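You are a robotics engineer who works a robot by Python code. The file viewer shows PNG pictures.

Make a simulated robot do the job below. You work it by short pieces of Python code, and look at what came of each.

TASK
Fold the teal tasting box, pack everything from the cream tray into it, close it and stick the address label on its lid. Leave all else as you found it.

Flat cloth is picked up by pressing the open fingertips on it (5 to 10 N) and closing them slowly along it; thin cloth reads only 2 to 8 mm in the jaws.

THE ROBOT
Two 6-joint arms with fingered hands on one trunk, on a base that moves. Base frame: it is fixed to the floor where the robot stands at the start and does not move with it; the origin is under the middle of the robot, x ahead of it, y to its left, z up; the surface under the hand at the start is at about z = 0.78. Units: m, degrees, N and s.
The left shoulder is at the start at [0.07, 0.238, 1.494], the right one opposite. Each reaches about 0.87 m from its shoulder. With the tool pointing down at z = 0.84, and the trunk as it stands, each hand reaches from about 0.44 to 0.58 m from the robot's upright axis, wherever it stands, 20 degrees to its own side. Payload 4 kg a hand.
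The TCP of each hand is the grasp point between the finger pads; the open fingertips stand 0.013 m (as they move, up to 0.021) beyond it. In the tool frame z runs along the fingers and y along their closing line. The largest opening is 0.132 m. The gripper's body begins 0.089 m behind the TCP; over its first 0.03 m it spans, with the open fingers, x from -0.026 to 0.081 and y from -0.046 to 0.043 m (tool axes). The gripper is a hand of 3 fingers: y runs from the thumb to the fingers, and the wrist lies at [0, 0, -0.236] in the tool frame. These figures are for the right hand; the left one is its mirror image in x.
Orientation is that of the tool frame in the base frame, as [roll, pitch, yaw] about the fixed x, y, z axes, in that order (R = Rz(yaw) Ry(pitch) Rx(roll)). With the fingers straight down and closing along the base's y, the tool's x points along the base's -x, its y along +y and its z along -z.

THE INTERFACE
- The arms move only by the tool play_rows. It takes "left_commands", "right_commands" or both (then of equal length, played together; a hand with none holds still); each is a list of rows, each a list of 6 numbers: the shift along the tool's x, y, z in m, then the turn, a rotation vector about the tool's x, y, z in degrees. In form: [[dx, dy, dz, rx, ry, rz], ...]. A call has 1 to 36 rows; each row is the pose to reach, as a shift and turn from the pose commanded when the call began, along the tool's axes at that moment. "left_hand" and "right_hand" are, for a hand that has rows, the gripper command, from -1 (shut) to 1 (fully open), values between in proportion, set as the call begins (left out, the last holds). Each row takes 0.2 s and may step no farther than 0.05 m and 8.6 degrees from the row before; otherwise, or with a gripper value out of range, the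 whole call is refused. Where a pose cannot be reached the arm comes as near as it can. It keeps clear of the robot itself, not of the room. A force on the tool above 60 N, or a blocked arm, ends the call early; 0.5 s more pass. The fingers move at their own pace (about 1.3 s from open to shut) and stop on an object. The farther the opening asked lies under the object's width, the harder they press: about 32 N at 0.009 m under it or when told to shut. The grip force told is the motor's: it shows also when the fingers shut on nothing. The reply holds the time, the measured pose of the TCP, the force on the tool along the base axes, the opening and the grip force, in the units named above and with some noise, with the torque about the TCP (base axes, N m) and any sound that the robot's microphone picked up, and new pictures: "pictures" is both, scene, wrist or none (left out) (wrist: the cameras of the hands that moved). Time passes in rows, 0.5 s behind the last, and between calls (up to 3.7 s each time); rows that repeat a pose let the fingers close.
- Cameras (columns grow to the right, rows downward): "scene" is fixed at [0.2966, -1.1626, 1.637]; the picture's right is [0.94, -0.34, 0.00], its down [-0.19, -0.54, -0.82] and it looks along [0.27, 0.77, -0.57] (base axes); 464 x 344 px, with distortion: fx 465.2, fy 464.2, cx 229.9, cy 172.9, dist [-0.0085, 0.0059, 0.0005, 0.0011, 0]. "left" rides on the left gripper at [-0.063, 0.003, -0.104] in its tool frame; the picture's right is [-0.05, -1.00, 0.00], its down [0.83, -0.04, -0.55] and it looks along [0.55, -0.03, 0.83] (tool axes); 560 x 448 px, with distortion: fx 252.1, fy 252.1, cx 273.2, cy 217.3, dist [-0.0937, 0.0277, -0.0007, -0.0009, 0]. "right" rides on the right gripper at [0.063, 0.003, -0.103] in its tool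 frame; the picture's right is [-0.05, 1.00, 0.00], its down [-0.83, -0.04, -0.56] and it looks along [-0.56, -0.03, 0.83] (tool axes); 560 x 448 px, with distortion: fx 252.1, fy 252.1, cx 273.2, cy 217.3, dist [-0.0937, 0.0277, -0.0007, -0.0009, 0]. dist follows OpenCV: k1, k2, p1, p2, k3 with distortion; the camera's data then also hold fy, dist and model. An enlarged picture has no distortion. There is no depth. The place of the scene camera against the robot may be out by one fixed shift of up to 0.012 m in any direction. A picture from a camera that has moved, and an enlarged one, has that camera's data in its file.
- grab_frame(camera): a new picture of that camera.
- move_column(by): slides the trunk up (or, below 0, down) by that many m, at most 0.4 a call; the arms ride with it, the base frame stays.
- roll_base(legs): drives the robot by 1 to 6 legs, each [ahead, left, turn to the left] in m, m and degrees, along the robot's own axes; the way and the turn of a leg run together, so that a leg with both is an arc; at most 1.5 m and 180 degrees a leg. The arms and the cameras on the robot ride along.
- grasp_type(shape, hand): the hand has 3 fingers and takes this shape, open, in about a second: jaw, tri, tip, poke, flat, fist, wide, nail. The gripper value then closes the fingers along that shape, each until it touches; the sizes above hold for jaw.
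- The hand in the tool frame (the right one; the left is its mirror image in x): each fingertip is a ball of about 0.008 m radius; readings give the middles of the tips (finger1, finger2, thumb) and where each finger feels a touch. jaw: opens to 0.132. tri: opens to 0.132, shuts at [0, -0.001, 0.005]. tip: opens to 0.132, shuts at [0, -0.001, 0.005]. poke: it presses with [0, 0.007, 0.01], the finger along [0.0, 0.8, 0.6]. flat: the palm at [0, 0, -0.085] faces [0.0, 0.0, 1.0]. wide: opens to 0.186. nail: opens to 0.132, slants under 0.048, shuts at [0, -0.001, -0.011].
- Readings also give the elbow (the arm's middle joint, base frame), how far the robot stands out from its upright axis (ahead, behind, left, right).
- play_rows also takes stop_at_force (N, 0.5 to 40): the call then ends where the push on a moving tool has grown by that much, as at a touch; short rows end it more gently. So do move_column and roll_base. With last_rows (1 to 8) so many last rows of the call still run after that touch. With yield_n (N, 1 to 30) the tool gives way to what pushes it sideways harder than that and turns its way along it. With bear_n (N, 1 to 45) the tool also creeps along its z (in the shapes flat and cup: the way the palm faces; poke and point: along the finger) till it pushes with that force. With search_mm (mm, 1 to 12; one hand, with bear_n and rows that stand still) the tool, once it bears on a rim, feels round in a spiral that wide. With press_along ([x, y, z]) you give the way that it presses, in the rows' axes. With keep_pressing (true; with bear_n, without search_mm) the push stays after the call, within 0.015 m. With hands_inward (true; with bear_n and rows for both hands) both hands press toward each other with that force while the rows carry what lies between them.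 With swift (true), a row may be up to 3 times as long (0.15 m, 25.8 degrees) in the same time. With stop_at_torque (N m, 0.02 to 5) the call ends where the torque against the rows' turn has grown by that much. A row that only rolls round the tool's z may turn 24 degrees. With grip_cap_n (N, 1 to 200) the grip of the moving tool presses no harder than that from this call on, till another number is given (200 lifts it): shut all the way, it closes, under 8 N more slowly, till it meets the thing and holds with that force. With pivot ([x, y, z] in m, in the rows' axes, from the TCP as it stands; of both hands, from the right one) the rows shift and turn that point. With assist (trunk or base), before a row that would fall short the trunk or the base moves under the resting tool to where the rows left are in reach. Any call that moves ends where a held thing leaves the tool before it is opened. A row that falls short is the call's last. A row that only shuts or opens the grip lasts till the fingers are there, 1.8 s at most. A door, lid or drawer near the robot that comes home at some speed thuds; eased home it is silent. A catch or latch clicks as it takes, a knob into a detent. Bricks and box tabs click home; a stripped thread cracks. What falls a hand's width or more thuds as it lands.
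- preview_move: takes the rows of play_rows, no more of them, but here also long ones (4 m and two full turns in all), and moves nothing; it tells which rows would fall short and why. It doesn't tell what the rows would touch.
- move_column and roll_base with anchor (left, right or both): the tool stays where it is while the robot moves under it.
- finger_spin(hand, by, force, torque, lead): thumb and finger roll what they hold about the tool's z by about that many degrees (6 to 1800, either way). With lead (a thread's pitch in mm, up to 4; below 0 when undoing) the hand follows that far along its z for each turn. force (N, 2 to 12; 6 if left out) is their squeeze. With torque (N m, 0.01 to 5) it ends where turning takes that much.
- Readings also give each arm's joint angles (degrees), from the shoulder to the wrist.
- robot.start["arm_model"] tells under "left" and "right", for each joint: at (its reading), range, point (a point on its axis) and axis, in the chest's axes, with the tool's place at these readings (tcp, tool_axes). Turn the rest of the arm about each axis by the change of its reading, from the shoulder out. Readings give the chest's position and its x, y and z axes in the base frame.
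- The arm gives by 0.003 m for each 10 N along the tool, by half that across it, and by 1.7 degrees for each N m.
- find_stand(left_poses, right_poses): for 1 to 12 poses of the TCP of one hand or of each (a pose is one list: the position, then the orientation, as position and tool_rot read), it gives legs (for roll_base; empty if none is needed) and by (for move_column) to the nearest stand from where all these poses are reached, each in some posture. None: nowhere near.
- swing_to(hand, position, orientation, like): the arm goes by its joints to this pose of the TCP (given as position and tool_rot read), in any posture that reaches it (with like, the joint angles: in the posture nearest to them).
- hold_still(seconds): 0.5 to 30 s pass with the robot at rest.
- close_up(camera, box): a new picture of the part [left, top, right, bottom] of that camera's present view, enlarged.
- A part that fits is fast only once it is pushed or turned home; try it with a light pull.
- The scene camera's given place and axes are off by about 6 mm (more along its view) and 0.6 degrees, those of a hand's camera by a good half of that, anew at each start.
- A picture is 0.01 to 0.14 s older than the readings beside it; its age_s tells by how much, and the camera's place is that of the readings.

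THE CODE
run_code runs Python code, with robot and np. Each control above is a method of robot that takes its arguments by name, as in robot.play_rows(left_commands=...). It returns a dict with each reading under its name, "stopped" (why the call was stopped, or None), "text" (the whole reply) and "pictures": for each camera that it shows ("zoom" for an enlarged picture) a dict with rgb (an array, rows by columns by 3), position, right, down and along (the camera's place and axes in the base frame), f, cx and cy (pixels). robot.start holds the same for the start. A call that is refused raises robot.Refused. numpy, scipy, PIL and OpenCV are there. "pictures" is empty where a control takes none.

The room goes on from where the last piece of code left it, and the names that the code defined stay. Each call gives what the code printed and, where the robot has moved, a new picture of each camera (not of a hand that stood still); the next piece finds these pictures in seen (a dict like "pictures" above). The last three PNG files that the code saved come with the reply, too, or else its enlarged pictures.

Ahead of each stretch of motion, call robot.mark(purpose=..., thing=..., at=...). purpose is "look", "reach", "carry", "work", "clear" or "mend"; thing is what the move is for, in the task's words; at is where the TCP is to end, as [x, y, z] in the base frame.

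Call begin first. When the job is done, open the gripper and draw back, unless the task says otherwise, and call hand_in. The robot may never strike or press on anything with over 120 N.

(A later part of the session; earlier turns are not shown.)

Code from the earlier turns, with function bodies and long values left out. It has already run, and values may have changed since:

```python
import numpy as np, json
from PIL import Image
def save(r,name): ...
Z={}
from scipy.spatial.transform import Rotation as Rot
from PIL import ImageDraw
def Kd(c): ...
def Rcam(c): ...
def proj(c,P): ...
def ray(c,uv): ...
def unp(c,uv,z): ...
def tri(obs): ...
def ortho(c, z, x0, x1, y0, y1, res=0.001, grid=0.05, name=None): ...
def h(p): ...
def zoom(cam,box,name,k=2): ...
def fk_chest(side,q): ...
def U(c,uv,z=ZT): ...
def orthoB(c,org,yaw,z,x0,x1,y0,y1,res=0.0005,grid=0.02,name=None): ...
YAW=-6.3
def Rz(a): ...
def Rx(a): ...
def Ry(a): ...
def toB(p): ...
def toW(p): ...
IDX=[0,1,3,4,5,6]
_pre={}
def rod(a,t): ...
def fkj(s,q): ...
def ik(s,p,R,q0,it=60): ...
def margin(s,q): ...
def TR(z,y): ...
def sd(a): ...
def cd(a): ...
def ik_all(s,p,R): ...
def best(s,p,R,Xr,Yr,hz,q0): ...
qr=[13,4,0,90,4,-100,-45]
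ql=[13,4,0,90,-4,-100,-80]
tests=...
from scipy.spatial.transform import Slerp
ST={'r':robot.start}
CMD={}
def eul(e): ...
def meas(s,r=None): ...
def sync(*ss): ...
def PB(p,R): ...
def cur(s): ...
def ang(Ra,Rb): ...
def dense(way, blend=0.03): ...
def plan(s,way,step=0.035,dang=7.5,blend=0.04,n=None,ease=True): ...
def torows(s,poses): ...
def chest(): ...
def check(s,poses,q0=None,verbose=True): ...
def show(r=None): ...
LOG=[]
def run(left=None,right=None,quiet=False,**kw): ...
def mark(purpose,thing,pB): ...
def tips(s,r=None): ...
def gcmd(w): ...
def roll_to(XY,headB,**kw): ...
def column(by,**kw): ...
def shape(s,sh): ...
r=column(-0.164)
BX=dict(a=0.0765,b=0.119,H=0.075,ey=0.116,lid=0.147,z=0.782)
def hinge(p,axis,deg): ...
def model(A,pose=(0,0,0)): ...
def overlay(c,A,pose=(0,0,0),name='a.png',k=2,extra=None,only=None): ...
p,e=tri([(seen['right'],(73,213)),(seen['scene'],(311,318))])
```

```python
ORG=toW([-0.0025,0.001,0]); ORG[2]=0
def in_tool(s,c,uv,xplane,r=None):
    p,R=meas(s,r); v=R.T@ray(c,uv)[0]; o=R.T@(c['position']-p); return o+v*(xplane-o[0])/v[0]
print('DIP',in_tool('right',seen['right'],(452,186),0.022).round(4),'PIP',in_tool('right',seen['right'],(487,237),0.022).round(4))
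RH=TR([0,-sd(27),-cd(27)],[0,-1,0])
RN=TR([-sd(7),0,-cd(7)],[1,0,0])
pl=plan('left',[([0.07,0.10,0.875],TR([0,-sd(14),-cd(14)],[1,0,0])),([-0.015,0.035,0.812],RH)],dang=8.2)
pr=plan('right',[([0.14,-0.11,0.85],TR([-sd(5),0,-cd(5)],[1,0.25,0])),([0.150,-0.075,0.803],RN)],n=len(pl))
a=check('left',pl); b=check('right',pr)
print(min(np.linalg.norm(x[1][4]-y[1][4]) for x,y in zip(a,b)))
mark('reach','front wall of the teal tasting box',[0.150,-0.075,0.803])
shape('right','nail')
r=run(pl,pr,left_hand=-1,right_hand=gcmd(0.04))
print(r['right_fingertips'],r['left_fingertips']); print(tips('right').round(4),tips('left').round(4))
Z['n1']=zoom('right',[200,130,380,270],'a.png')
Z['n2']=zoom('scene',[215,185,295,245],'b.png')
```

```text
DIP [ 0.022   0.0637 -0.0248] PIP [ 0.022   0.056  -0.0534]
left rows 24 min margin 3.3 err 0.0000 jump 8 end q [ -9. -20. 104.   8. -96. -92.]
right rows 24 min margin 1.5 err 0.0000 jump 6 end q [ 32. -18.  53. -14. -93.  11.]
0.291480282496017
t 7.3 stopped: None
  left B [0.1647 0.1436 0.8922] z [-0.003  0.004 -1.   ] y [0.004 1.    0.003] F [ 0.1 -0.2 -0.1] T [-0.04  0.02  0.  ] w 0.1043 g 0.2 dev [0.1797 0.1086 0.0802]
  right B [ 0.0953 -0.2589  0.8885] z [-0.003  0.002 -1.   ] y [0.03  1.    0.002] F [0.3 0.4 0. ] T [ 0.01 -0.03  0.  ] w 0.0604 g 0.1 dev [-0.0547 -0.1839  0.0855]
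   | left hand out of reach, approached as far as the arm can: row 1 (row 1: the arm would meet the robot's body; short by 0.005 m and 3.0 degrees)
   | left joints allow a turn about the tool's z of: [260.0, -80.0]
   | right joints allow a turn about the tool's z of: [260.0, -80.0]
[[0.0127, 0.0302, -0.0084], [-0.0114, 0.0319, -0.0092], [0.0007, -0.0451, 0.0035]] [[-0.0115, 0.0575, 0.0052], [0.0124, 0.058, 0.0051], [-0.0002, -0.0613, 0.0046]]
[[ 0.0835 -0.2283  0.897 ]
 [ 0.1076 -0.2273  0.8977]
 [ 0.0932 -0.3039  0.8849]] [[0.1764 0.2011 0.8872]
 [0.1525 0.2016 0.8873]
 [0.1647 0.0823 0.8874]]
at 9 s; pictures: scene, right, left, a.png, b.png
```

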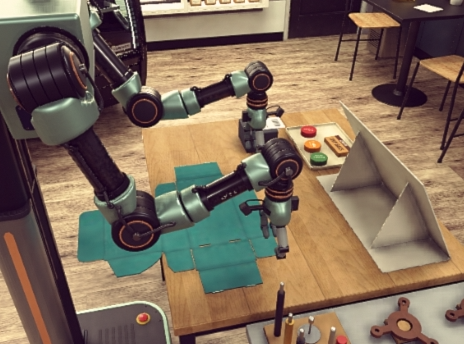

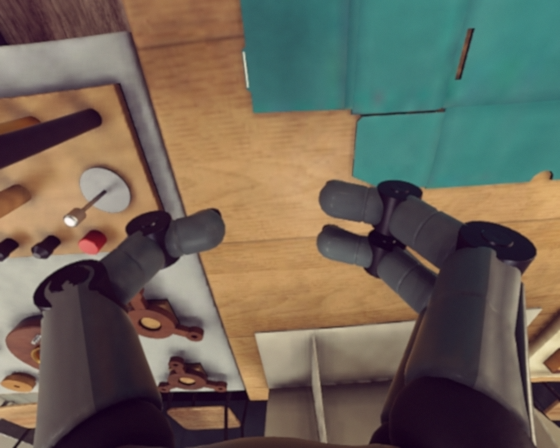

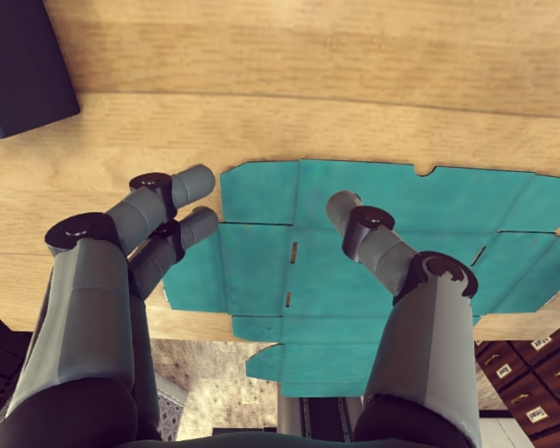

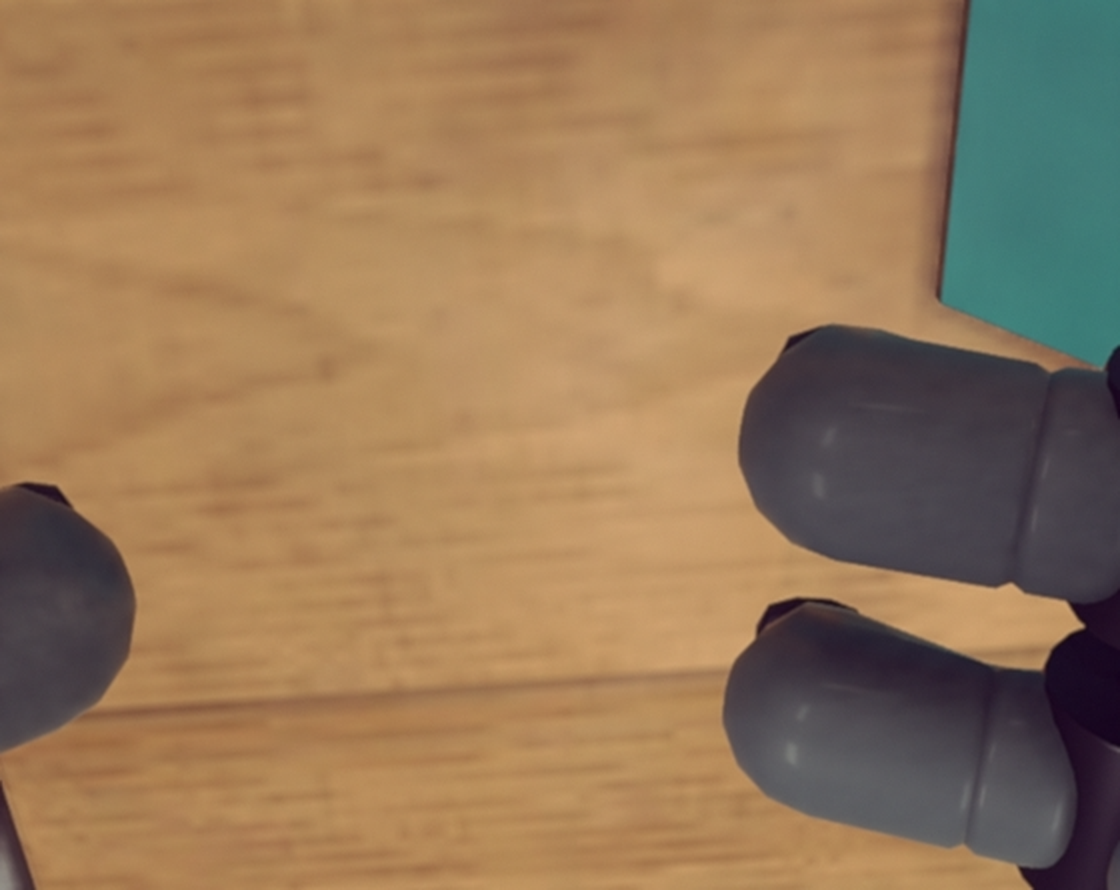

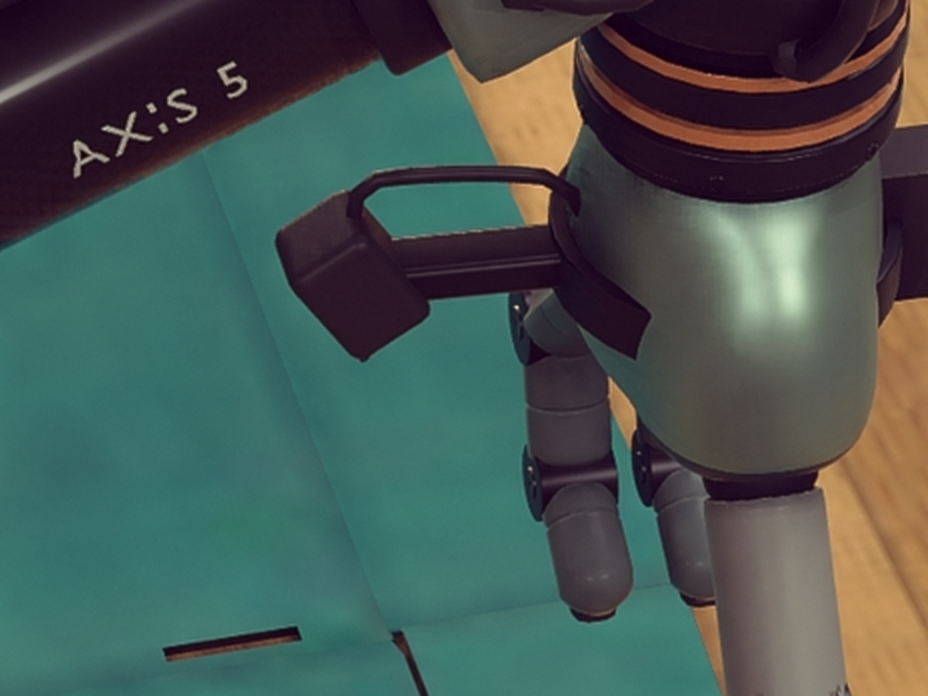

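```python
sync()
_run=run
def run(left=None,right=None,quiet=False,**kw):
    r=_run(left,right,quiet=True,**kw)
    if 'out of reach' in r['text']: sync(*[s for s,p in (('left',left),('right',right)) if p])
    if not quiet: show(r)
    return r
def preview(left=None,right=None):
    n=max(len(left or []),len(right or [])); a={}
    for s,ps in (('left',left),('right',right)):
        if ps: a[s+'_commands']=torows(s,list(ps)+[ps[-1]]*(n-len(ps)))
    return robot.preview_move(**a)
def pose_of(s,q):
    cp,cR=chest(); p,R,_,_=fkj(s,np.array(q,float)); return toB(cR@p+cp),Rz(YAW).T@cR@R
print(ST['r']['left_joint angles'],ST['r']['right_joint angles'])
r=preview(left=pl); print(r.keys()); print(r['text'])
r=preview(right=pr); print(r['text'])
```

```text
[26.6, -13.2, 0.0, 80.4, -12.3, -107.2, 91.8] [13.8, 3.4, 0.0, 99.9, 3.7, -113.7, -87.3]
dict_keys(['stopped', 'text', 'left hand would fall short', 'left fingertips at the last pose, as now bent (base frame)', 'pictures'])
left hand would fall short: row 2, 3, 4, 5, 6, 7, 8, 9, 10, 11, 12, 13, 14, 15, 16, 17, 18, 19, 20, 21, 22, 23, 24 (row 2: the arm would meet the robot's body; short by 0.011 m and 10.0 degrees; no clear posture reaches the last pose from here; it does with the base -0.071 m ahead and -0.071 to the left; it does with the tool turned by [-15.0, 2.0, 0.0] degrees about the base axes; with assist the robot looks for a place from which the rows are in reach)
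left fingertips at the last pose, as now bent (base frame): [[0.561, -0.169, 0.812], [0.585, -0.172, 0.812], [0.576, -0.148, 0.802]]
right hand would fall short: row 11, 12, 13, 14, 15, 16, 17, 18, 19, 20, 21, 22, 23, 24 (row 11: the arm would meet the robot's body; short by 0.004 m and 2.0 degrees; no clear posture reaches the last pose from here; it does with the base 0.0 m ahead and 0.1 to the left; it does with the tool turned by [15.0, -2.0, -2.0] degrees about the base axes; with assist the robot looks for a place from which the rows are in reach)
right fingertips at the last pose, as now bent (base frame): [[0.757, -0.276, 0.81], [0.754, -0.3, 0.81], [0.699, -0.282, 0.818]]
at 11 s; pictures: scene, left
```

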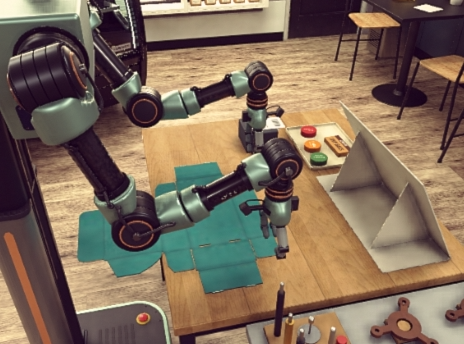

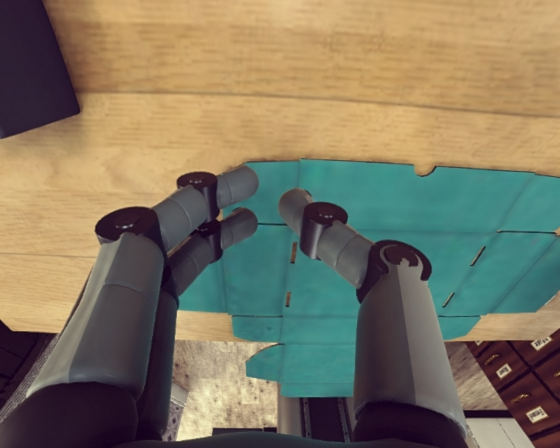

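```python
import re
def short_rows(r,s):
    t=r['text']
    m=re.search(s+r' hand would fall short: row ([\d, ]+)',t)
    return [int(x) for x in m.group(1).replace(' ','').split(',') if x] if m else []
for q1,q4 in [(-15,100),(0,95),(15,80),(30,55),(45,45),(60,35)]:
    q2s=np.arange(0,-23,-1.0)
    ps=[pose_of('right',[q1,5,0,q4,0,-90,-87])]+[pose_of('right',[q1,q2,0,q4,0,-90,-87]) for q2 in q2s]
    r=preview(right=ps); sr=short_rows(r,'right')
    print(q1,q4,'first short q2',q2s[sr[0]-2] if sr else None,r['text'][:0] if not sr else re.search(r'\((row.*?);',r['text']).group(1))
```

```text
-15 100 first short q2 -10.0 row 12: the arm would meet the robot's body
0 95 first short q2 -11.0 row 13: the arm would meet the robot's body
15 80 first short q2 -10.0 row 12: the arm would meet the robot's body
30 55 first short q2 -14.0 row 16: the arm would meet the robot's body
45 45 first short q2 -18.0 row 20: the arm would meet the robot's body
60 35 first short q2 -21.0 row 23: the arm would meet the robot's body
at 11 s; pictures: scene
```

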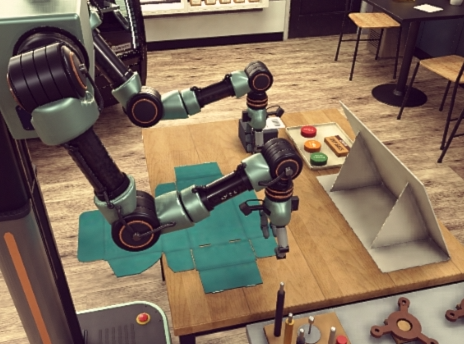

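```python
def q2min(q1): return np.interp(q1,[-15,0,15,30,45,60],[-9,-9.5,-9.3,-13.3,-17,-20])
def margin(s,q):
    rg=_pre[s][5]; return float(min(np.min(np.minimum(q-rg[:,0],rg[:,1]-q)[IDX]),q[1]-q2min(q[0])))
tests={
'nail':('right',[0.15,-0.09,0.78],TR([-sd(7),0,-cd(7)],[1,0,0])),
'nail45':('right',[0.115,-0.09,0.835],TR([-sd(7),sd(5),-cd(7)],[1,0,0])),
'over':('right',[0.02,-0.085,0.83],TR([0,sd(22),-cd(22)],[1,0,0])),
'hold':('left',[-0.01,0.06,0.795],TR([0,-sd(42),-cd(42)],[0,-1,0])),
'sidepR':('right',[0.01,-0.115,0.81],TR([0,sd(10),-cd(10)],[0,1,0])),
}
for Xr in (-0.385,-0.41):
 for Yr in (-0.005,0.02,0.04):
  for hz in (1.28,1.33):
    print(Xr,Yr,hz,{k:round(best(s,p,R,Xr,Yr,hz,qr if s=='right' else ql)[0],1) for k,(s,p,R) in tests.items()})
print(toB(ST['r']['chest position']))
r=robot.hold_still(seconds=0.5); ST['r']=r; print(r['right_fingertips'],r['right_width'])
Z['n1']=zoom('right',[200,130,380,270],'a.png')
```

```text
-0.385 -0.005 1.28 {'nail': -3.6, 'nail45': -7.3, 'over': -6.9, 'hold': 6.1, 'sidepR': -11.4}
-0.385 -0.005 1.33 {'nail': -1.5, 'nail45': -5.9, 'over': -4.6, 'hold': 6.6, 'sidepR': -8.4}
-0.385 0.02 1.28 {'nail': -1.3, 'nail45': -4.1, 'over': -1.0, 'hold': 0.9, 'sidepR': -5.5}
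-0.385 0.02 1.33 {'nail': 0.5, 'nail45': -3.0, 'over': 0.5, 'hold': 2.2, 'sidepR': -3.4}
-0.385 0.04 1.28 {'nail': 0.7, 'nail45': -1.3, 'over': 3.8, 'hold': -3.2, 'sidepR': -0.7}
-0.385 0.04 1.33 {'nail': 2.3, 'nail45': -0.5, 'over': 4.6, 'hold': -1.2, 'sidepR': 0.8}
-0.41 -0.005 1.28 {'nail': -0.5, 'nail45': -4.2, 'over': -5.3, 'hold': 6.5, 'sidepR': -9.3}
-0.41 -0.005 1.33 {'nail': 2.0, 'nail45': -3.0, 'over': -3.3, 'hold': 7.0, 'sidepR': -6.7}
-0.41 0.02 1.28 {'nail': 1.5, 'nail45': -1.3, 'over': 0.0, 'hold': 1.7, 'sidepR': -4.0}
-0.41 0.02 1.33 {'nail': 3.6, 'nail45': -0.4, 'over': 1.3, 'hold': 2.9, 'sidepR': -2.1}
-0.41 0.04 1.28 {'nail': 3.3, 'nail45': 1.1, 'over': 4.3, 'hold': -2.0, 'sidepR': 0.3}
-0.41 0.04 1.33 {'nail': 5.0, 'nail45': 1.9, 'over': 5.0, 'hold': -0.3, 'sidepR': 1.6}
[-0.37927567 -0.00491755  1.3297    ]
[[0.0123, 0.0286, -0.0111], [-0.0115, 0.0288, -0.011], [0.0003, -0.029, -0.0118]] 0.0392
at 12 s; pictures: scene, left, a.png
```

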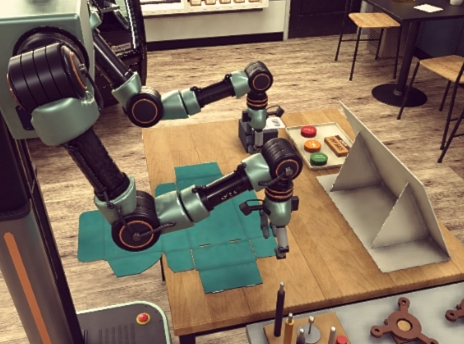

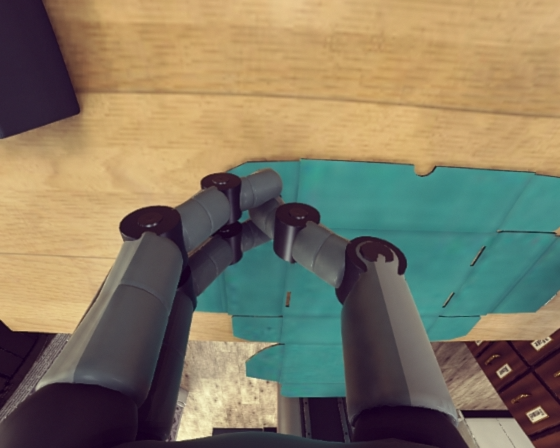

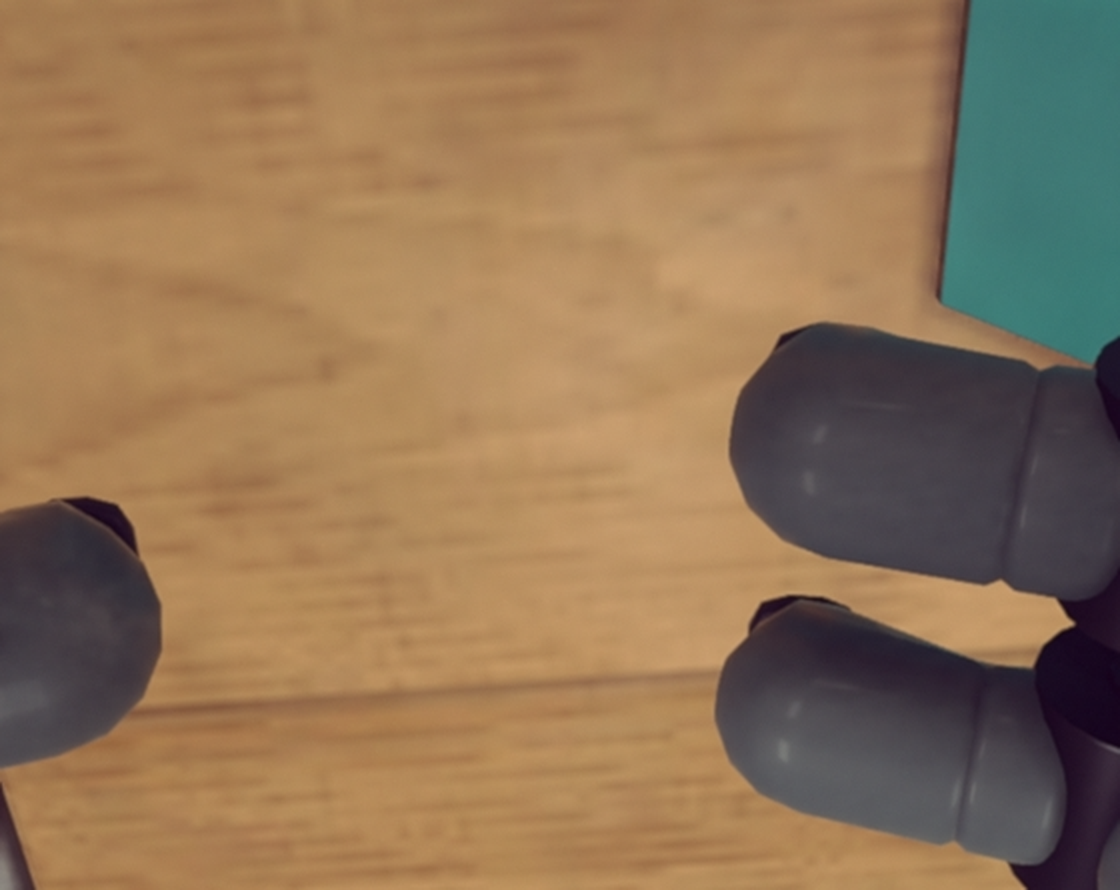

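```python
mark('reach','front wall of the teal tasting box',[0.135,-0.098,0.797])
r=robot.roll_base(legs=[[-0.026,0.030,0.0]]); ST['r']=r; sync(); print(toB(r['chest position']))
def holdR(side,tilt,w):
    # closing line along X, leaning inward, pitched so that the lower finger and the thumb touch together
    sg=1 if side=='left' else -1
    R=TR([0,-sg*sd(tilt),-cd(tilt)],[1,0,0]); a=np.degrees(np.arcsin(0.012*sd(tilt)/(w+0.017)))
    return Ry(-a)@R
RH=holdR('left',44,0.06)
print(RH@np.array([0.012,0.038,0.008]),RH@np.array([0,-0.039,0.007]))
pl=plan('left',[([0.07,0.11,0.865],Ry(-3)@TR([0,-sd(28),-cd(28)],[1,0.6,0])),([-0.025,0.065,0.812],RH)],dang=8.2)
pr=plan('right',[([0.13,-0.13,0.85],TR([-sd(5),sd(3),-cd(5)],[1,0.3,0])),([0.135,-0.098,0.797],RN)],n=len(pl))
a=check('left',pl); b=check('right',pr)
print(preview(pl,pr)['text'])
```

```text
[-0.40555921  0.02538122  1.3306    ]
[ 0.03930209  0.00307481 -0.00989398] [-0.03822567 -0.00486261 -0.00922786]
left rows 14 min margin -2.3 err 0.0000 jump 10 end q [ -9.  -7.  99.  38. -86.  -5.]
right rows 14 min margin 1.8 err 0.0000 jump 8 end q [ 32. -12.  53.  -9. -93.   7.]
left hand would fall short: row 1, 2, 3, 4, 5, 6, 7, 8, 9, 10, 11, 12, 13, 14 (row 1: the arm would meet the robot's body; short by 0.004 m and 3.0 degrees; another posture of the arm reaches the last pose; with assist the robot looks for a place from which the rows are in reach)
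left fingertips at the last pose, as now bent (base frame): [[0.565, -0.138, 0.816], [0.569, -0.121, 0.8], [0.566, -0.127, 0.81]]
right fingertips at the last pose, as now bent (base frame): [[0.74, -0.297, 0.805], [0.737, -0.32, 0.805], [0.682, -0.302, 0.813]]
at 16 s; pictures: scene, right, left
```

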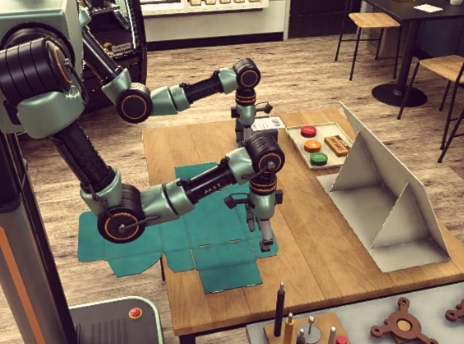

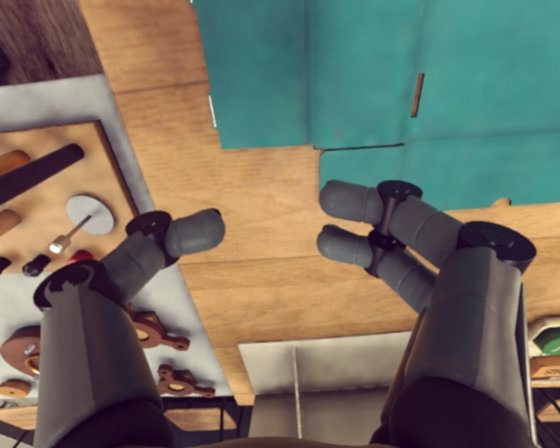

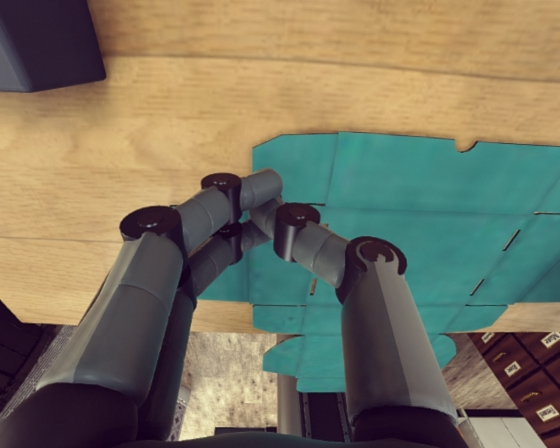

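```python
print(cur('left')[0])
pl=plan('left',[([0.11,0.13,0.865],TR([0,-sd(20),-cd(20)],[0.45,1,0])),([0.04,0.085,0.845],Ry(-3)@TR([0,-sd(37),-cd(37)],[1,0.35,0])),([-0.025,0.065,0.812],RH)],dang=8.0)
pr=plan('right',[([0.13,-0.13,0.85],TR([-sd(5),sd(3),-cd(5)],[1,0.3,0])),([0.135,-0.098,0.797],RN)],n=len(pl))
a=check('left',pl); b=check('right',pr)
pv=preview(pl,pr); print(pv['text'])
def go(left=None,right=None,**kw):
    pv=preview(left,right)
    if 'fall short' in pv['text'] and re.search(r'would fall short: row',pv['text']): print('NOT RUN:',pv['text']); return None
    return run(left,right,**kw)
mark('reach','front wall of the teal tasting box',[0.135,-0.098,0.797])
r=go(pl,pr,left_hand=gcmd(0.06),right_hand=gcmd(0.04))
if r:
    print(tips('right').round(4),tips('left').round(4))
    Z['n1']=zoom('right',[200,130,380,270],'a.png')
    Z['n2']=zoom('scene',[222,195,298,252],'b.png')
```

```text
[0.13859663 0.173287   0.893     ]
left rows 15 min margin -0.4 err 0.0000 jump 9 end q [ -9.  -7.  99.  38. -86.  -5.]
right rows 15 min margin 1.8 err 0.0000 jump 8 end q [ 32. -12.  53.  -9. -93.   7.]
every row is in reach
left fingertips at the last pose, as now bent (base frame): [[0.565, -0.138, 0.816], [0.569, -0.121, 0.8], [0.566, -0.127, 0.81]]
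right fingertips at the last pose, as now bent (base frame): [[0.74, -0.297, 0.805], [0.737, -0.32, 0.805], [0.682, -0.302, 0.813]]
t 21.8 stopped: None
  left B [-0.0251  0.065   0.8128] z [ 0.074 -0.696 -0.715] y [ 0.994 -0.006  0.109] F [ 0.6 -0.   0.2] T [ 0.02  0.01 -0.02] w 0.06 g 0.0 dev [-0.0001 -0.      0.0008]
  right B [ 0.1378 -0.0988  0.7974] z [-0.124  0.001 -0.992] y [ 0.992 -0.005 -0.124] F [ 0.6  0.5 -0.1] T [ 0.04  0.01 -0.01] w 0.0392 g 0.0 dev [ 0.0028 -0.0008  0.0004]
   | left joints allow a turn about the tool's z of: [160.0, -170.0]
   | right joints allow a turn about the tool's z of: [160.0, -180.0]
[[ 0.1676 -0.0867  0.8049]
 [ 0.1676 -0.1105  0.8048]
 [ 0.1104 -0.0984  0.8127]] [[ 0.0124  0.0529  0.8211]
 [ 0.014   0.07    0.8044]
 [-0.0634  0.0624  0.8061]]
at 22 s; pictures: scene, right, left, a.png, b.png
```

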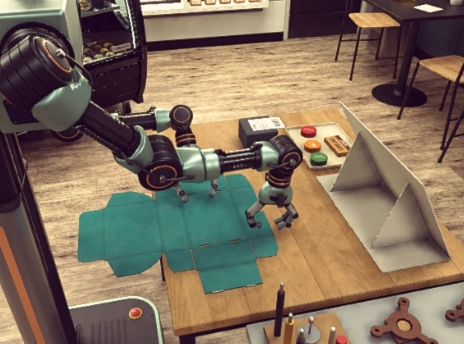

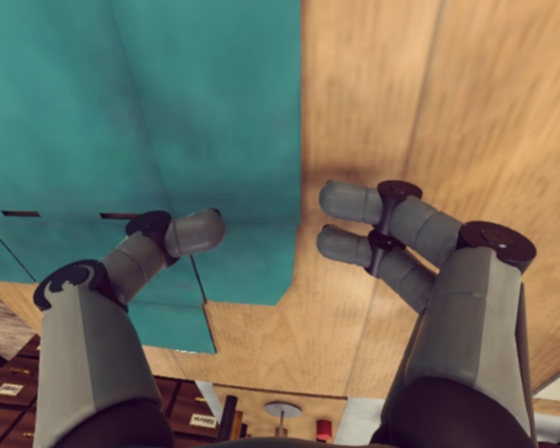

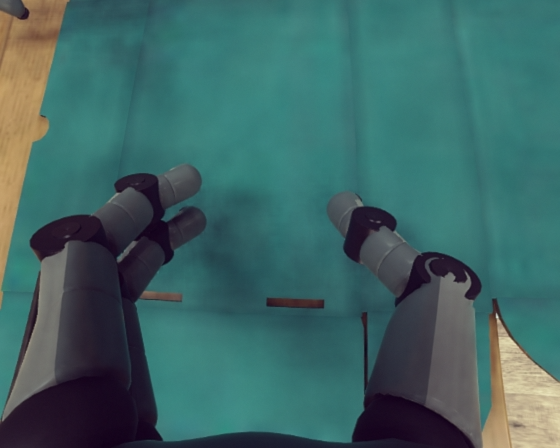

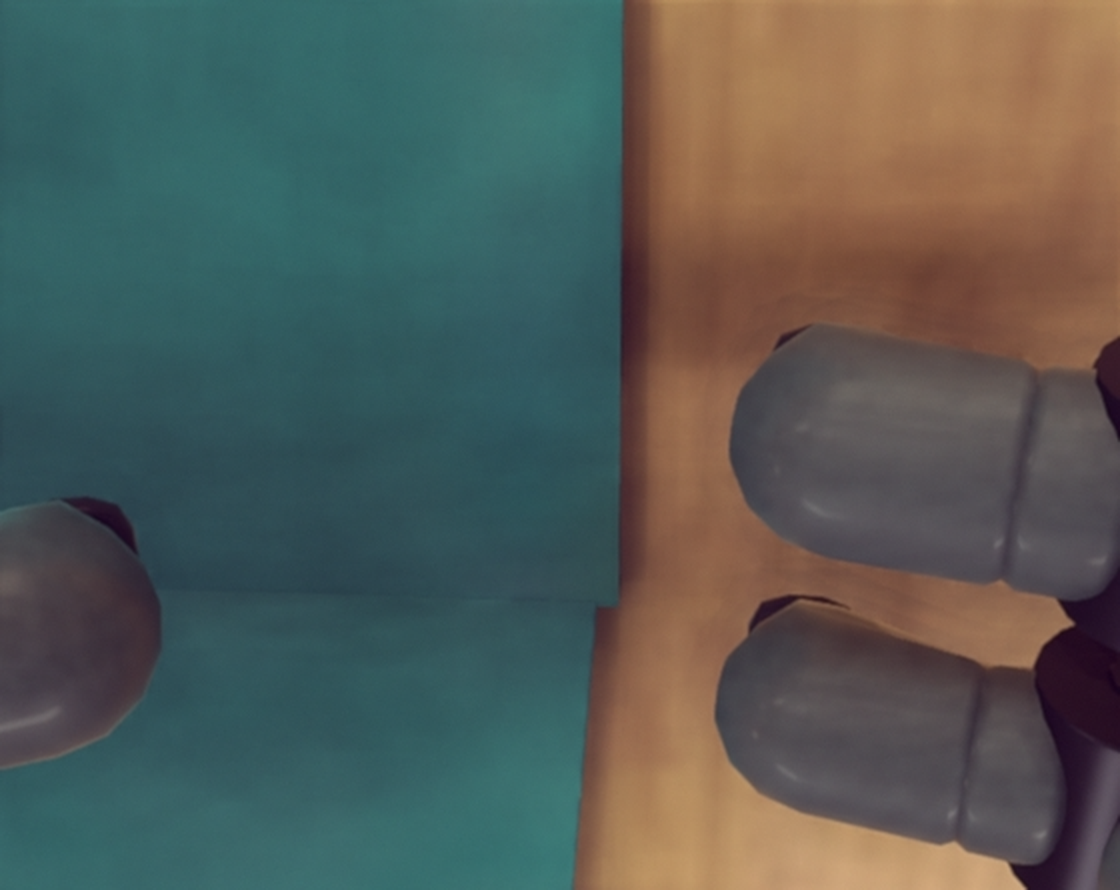

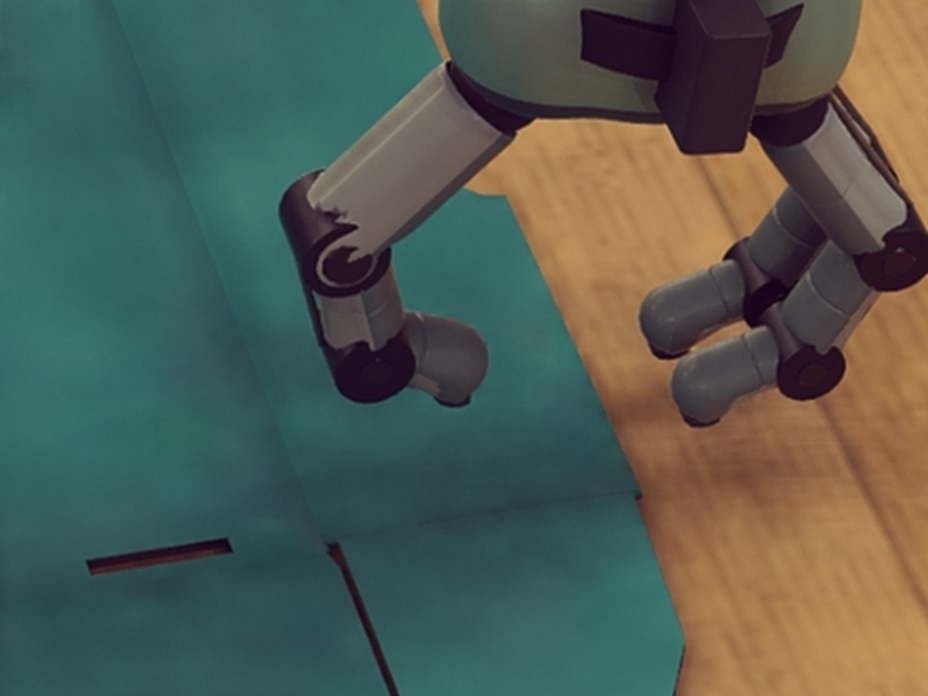

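```python
sync()
def along(s,v): return [float(x) for x in cur(s)[1].T@np.array(v,float)]
def still(s,n): return [cur(s)]*n
def lin(s,d,n,R=None):
    p,R0=cur(s); R1=R0 if R is None else R
    S=Slerp([0,1],Rot.from_matrix([R0,R1]))
    return [(p+np.array(d,float)*t,S(t).as_matrix()) for t in np.linspace(0,1,n+1)[1:]]
mark('work','hold the teal tasting box down',[-0.025,0.065,0.797])
ps=lin('left',[0,0,-0.008],2); ps+= [ps[-1]]*6
r=run(left=ps,bear_n=16,press_along=along('left',[0,0,-1]),keep_pressing=True)
print(tips('left').round(4))
mark('reach','front wall of the teal tasting box',[0.131,-0.098,0.782])
ps=lin('right',[-0.005,0,-0.009],2); ps+=[ps[-1]]*6
r=run(right=ps,bear_n=3,press_along=along('right',[0,0,-1]))
print(tips('right').round(4))
Z['n1']=zoom('right',[240,150,400,275],'a.png')
Z['n2']=zoom('scene',[240,200,300,245],'b.png')
```

```text
t 23.7 stopped: None
  left B [-0.0232  0.0645  0.8001] z [ 0.069 -0.7   -0.711] y [ 0.995 -0.004  0.1  ] F [-2.4  2.2 17.3] T [-0.05  0.44 -0.14] w 0.0599 g 0.1 dev [0. 0. 0.]
  right B [ 0.1362 -0.0989  0.7983] z [-0.12   0.    -0.993] y [ 0.993 -0.002 -0.12 ] F [0.4 0.1 1.1] T [-0.01  0.05 -0.04] w 0.0392 g 0.0 dev [-0.0016 -0.0001  0.0009]
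   | left_mean force: [-1.69, 2.02, 18.68]
   | left_still pressing with: 16
   | left_touch: [-, [0.0155, 0.0398, 0.0144], [0.0046, -0.0443, 0.014]]
   | right_mean force: [-0.04, 0.13, 0.08]
   | left joints allow a turn about the tool's z of: [160.0, -180.0]
[[ 0.0144  0.0525  0.8082]
 [ 0.0158  0.0689  0.7908]
 [-0.0616  0.0618  0.7938]]
t 25.7 stopped: None
  left B [-0.0235  0.0643  0.7998] z [ 0.067 -0.7   -0.711] y [ 0.995 -0.005  0.099] F [-2.4  2.  15.9] T [-0.05  0.42 -0.1 ] w 0.0599 g 0.1 dev [-0.0003 -0.0001 -0.0003]
  right B [ 0.1311 -0.0983  0.7809] z [-0.118  0.002 -0.993] y [ 0.993 -0.002 -0.118] F [0.5 0.4 2.9] T [-0.04 -0.1   0.05] w 0.0388 g 0.1 dev [0. 0. 0.]
   | left_mean force: [-2.07, 2.68, 16.7]
   | left_still pressing with: 16
   | left_touch: [-, [0.0163, 0.0393, 0.0143], [0.0047, -0.0428, 0.014]]
   | right_mean force: [0.02, -0.1, 0.11]
   | right_touch: [[0.0119, 0.0275, -0.0025], [-0.0118, 0.0284, -0.0031], -]
   | right joints allow a turn about the tool's z of: [160.0, -180.0]
[[ 0.1608 -0.086   0.7886]
 [ 0.1609 -0.1098  0.7884]
 [ 0.1037 -0.098   0.7961]]
at 26 s; pictures: scene, right, left, a.png, b.png
```

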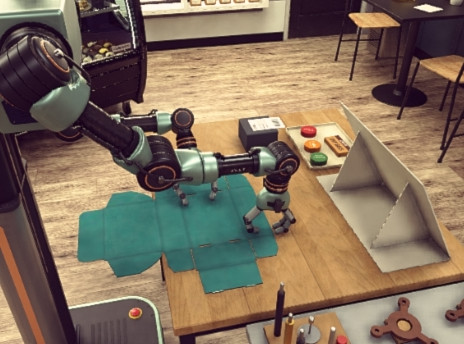

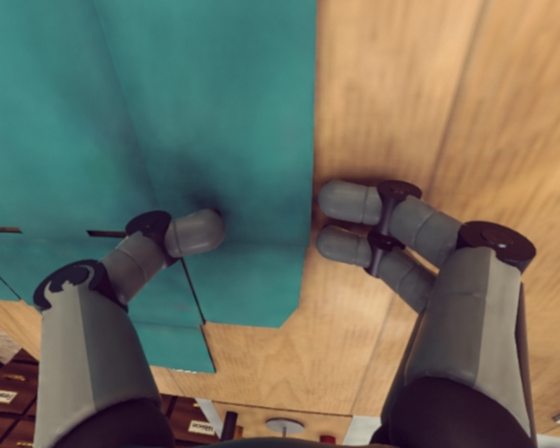

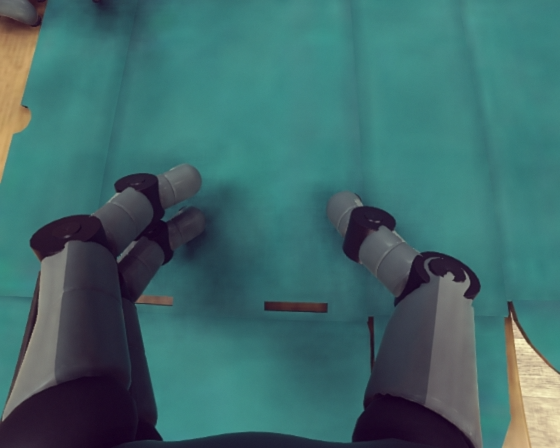

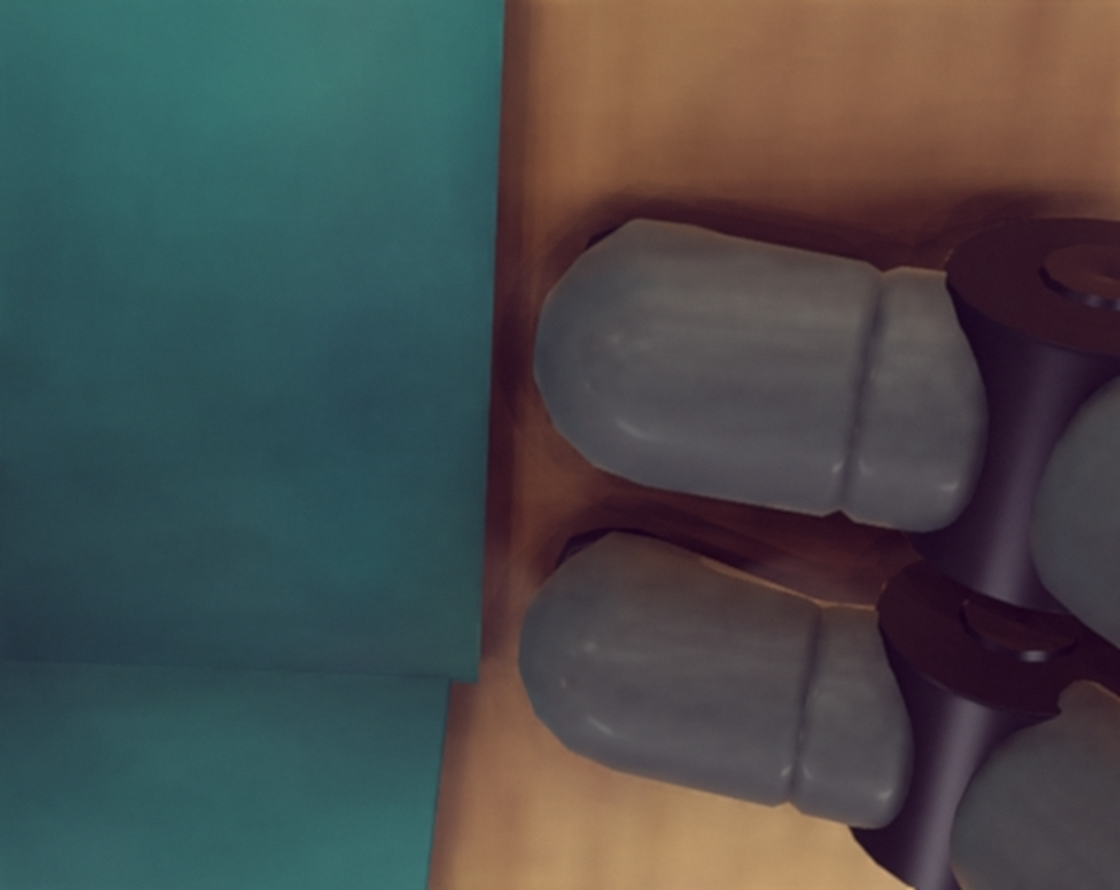

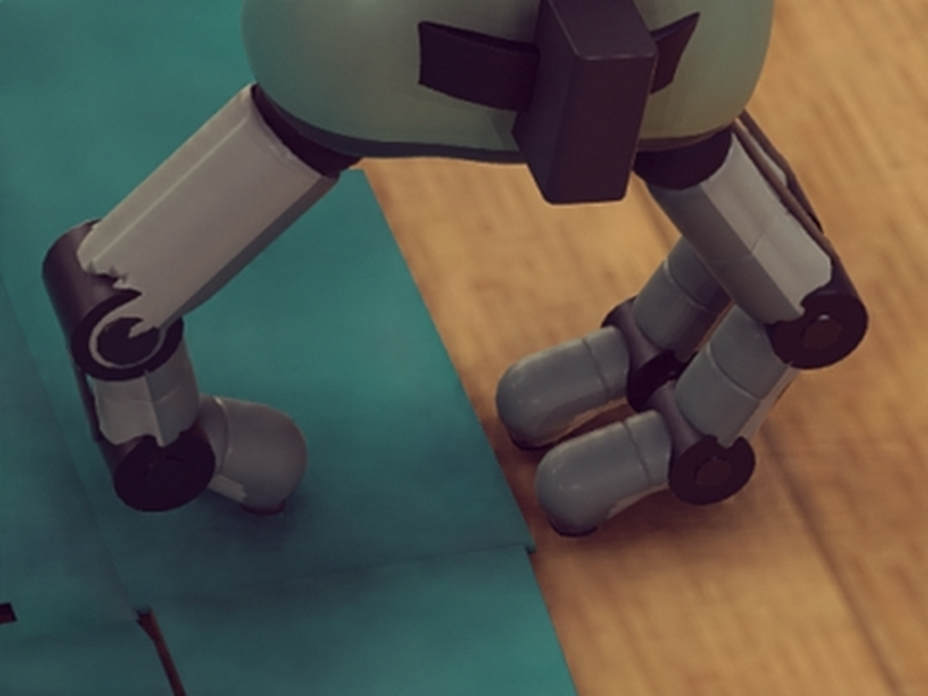

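```python
BX['z']=0.783
mark('work','front wall of the teal tasting box',[0.121,-0.098,0.781])
r=run(right=lin('right',[-0.010,0,0],7),stop_at_force=6)
print(tips('right').round(4),r['right_fingertips'])
Z['n1']=zoom('right',[260,150,400,275],'a.png')
Z['n2']=zoom('scene',[245,205,295,243],'b.png')
```

```text
t 27.6 stopped: None
  left B [-0.0232  0.0644  0.7999] z [ 0.068 -0.7   -0.711] y [ 0.995 -0.003  0.099] F [-2.8  1.5 16.8] T [-0.03  0.5  -0.18] w 0.0599 g 0.0 dev [ 0.     -0.0001 -0.0002]
  right B [ 0.1245 -0.0997  0.7811] z [-0.111  0.002 -0.994] y [ 0.994 -0.003 -0.111] F [5.1 0.4 3.7] T [-0.02 -0.09 -0.02] w 0.0413 g 0.1 dev [ 0.0034 -0.0014  0.0002]
   | left_still pressing with: 16
   | left_touch: [-, [0.0156, 0.0391, 0.0139], [0.005, -0.0437, 0.0143]]
   | right_touch: [[0.0109, 0.0245, -0.0047], [-0.0121, 0.0255, -0.0044], -]
   | right joints allow a turn about the tool's z of: [160.0, -180.0]
[[ 0.1557 -0.0875  0.7884]
 [ 0.1552 -0.1121  0.7875]
 [ 0.097  -0.0993  0.7961]] [[0.0123, 0.0302, -0.0107], [-0.0123, 0.0299, -0.0098], [0.0003, -0.029, -0.0118]]
at 28 s; pictures: scene, right, a.png, b.png
```

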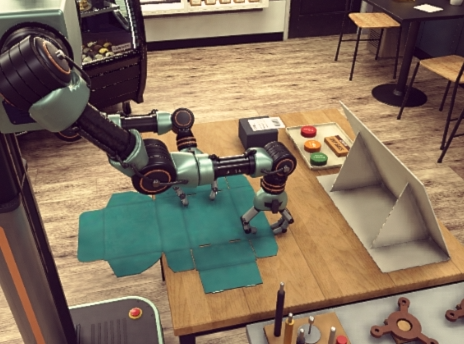

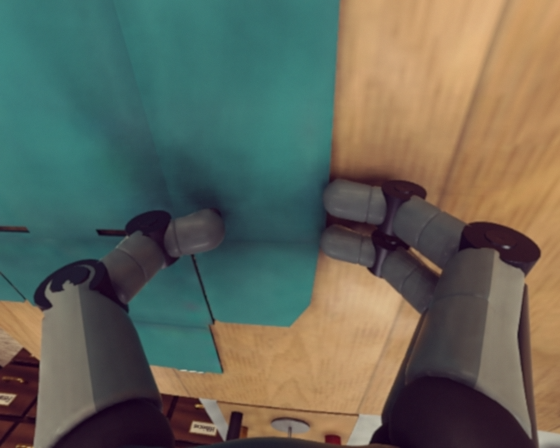

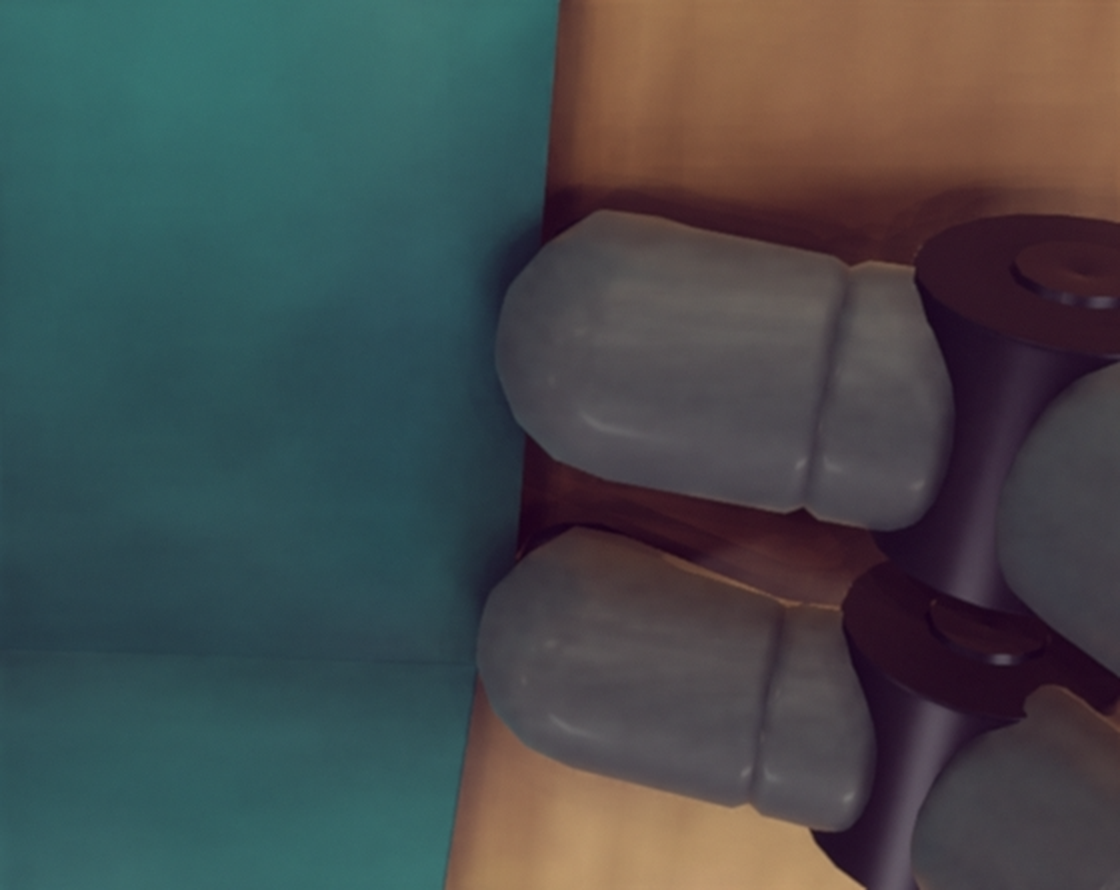

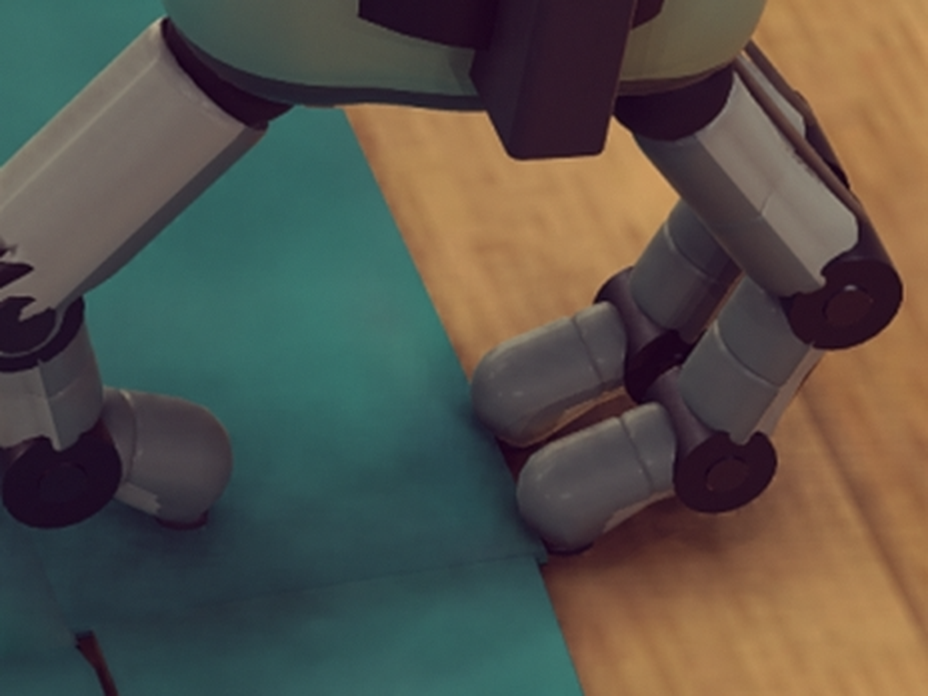

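```python
p0,R0=cur('right'); hg=np.array([0.0765,p0[1],0.783])
off=np.array([-0.0246,0,-0.002])
def arcF(th,rad): return hg+rad*np.array([cd(th),0,sd(th)])+off
ps=[(arcF(t,0.074-pre),R0) for t,pre in [(1.5,0.0055),(3.5,0.0062),(6,0.0065),(10,0.0065),(15,0.0065),(20,0.0065),(20,0.0065),(20,0.0065)]]
mark('work','front wall of the teal tasting box',ps[-1][0])
r=go(right=ps)
print(tips('right').round(4),r['right_fingertips'])
Z['n1']=zoom('right',[260,150,400,275],'a.png')
Z['n2']=zoom('scene',[225,190,300,250],'b.png')
```

```text
NOT RUN: right hand would fall short: row 5, 6, 7, 8 (row 5: the arm would meet the robot's body; short by 0.004 m and 0.0 degrees; the last pose is in reach with the trunk moved by 0.05 m; with assist the robot looks for a place from which the rows are in reach)
right fingertips at the last pose, as now bent (base frame): [[0.721, -0.296, 0.808], [0.719, -0.32, 0.808], [0.662, -0.302, 0.817]]
Traceback (most recent call last):
  File "code24", line 8, in <module>
    print(tips('right').round(4),r['right_fingertips'])
                                 ~^^^^^^^^^^^^^^^^^^^^
TypeError: 'NoneType' object is not subscriptable
at 28 s; pictures: scene
```

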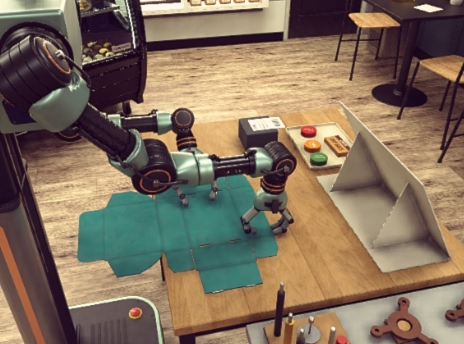

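```python
ctool=np.array([0.0,0.0236,-0.005])   # contact point on the unloaded fingertips, tool frame
print(p0+R0@ctool, ST['r']['right_joint angles'])
def arcF(th,rad,pitch,lean,y=None):
    R=Rx(lean)@Ry(pitch)@R0; c=hg+rad*np.array([cd(th),0,sd(th)])
    if y is not None: c[1]=y
    return c-R@ctool,R
ps=[arcF(t,0.074-pre,t*0.25,t*0.1) for t,pre in [(1.5,0.0058),(3.5,0.0064),(6,0.0068),(10,0.0068),(15,0.0068),(20,0.0068),(25,0.0068),(25,0.0068),(25,0.0068)]]
print(ps[0][0],p0)
o=check('right',ps); print([q[:2].round(1) for q,_ in o])
mark('work','front wall of the teal tasting box',ps[-1][0])
r=go(right=ps)
if r:
    print(tips('right').round(4),r['right_fingertips'])
    Z['n1']=zoom('right',[260,150,400,275],'a.png')
    Z['n2']=zoom('scene',[225,190,300,250],'b.png')
```

```text
[ 0.14507735 -0.09832671  0.78307049] [29.3, -12.2, 0.0, 55.2, -9.7, -91.4, 7.1]
[ 0.12063698 -0.09822999  0.7827722 ] [ 0.12105139 -0.09828099  0.7809    ]
right rows 9 min margin 1.0 err 0.0000 jump 2 end q [  33.  -11.   54.   -5. -101.    7.]
[array([ 29.9, -12.2]), array([ 30.1, -12.1]), array([ 30.4, -12. ]), array([ 31. , -11.8]), array([ 31.7, -11.6]), array([ 32.3, -11.4]), array([ 32.8, -11.2]), array([ 32.8, -11.2]), array([ 32.8, -11.2])]
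t 30.5 stopped: None
  left B [-0.0248  0.0637  0.8006] z [ 0.07  -0.699 -0.711] y [ 0.995 -0.001  0.099] F [-2.7  0.8 16.8] T [-0.06  0.61 -0.14] w 0.0601 g 0.1 dev [-0.0015 -0.0008  0.0005]
  right B [ 0.116  -0.0999  0.808 ] z [-0.225  0.041 -0.974] y [ 0.974  0.009 -0.225] F [0.7 0.5 0.6] T [-0.02 -0.    0.01] w 0.039 g 0.1 dev [ 0.0028 -0.0017 -0.0039]
   | left_mean force: [-3.08, 0.79, 16.34]
   | left_still pressing with: 16
   | left_touch: [-, [0.0159, 0.0384, 0.0142], [0.0051, -0.0444, 0.0136]]
   | right_mean force: [0.14, 0.04, 0.06]
   | right joints allow a turn about the tool's z of: [160.0, -170.0]
[[ 0.1459 -0.0879  0.8127]
 [ 0.1454 -0.1123  0.8122]
 [ 0.0904 -0.1004  0.826 ]] [[0.0122, 0.0281, -0.0108], [-0.0122, 0.0275, -0.0112], [0.0003, -0.029, -0.0118]]
at 30 s; pictures: scene, right, a.png, b.png
```

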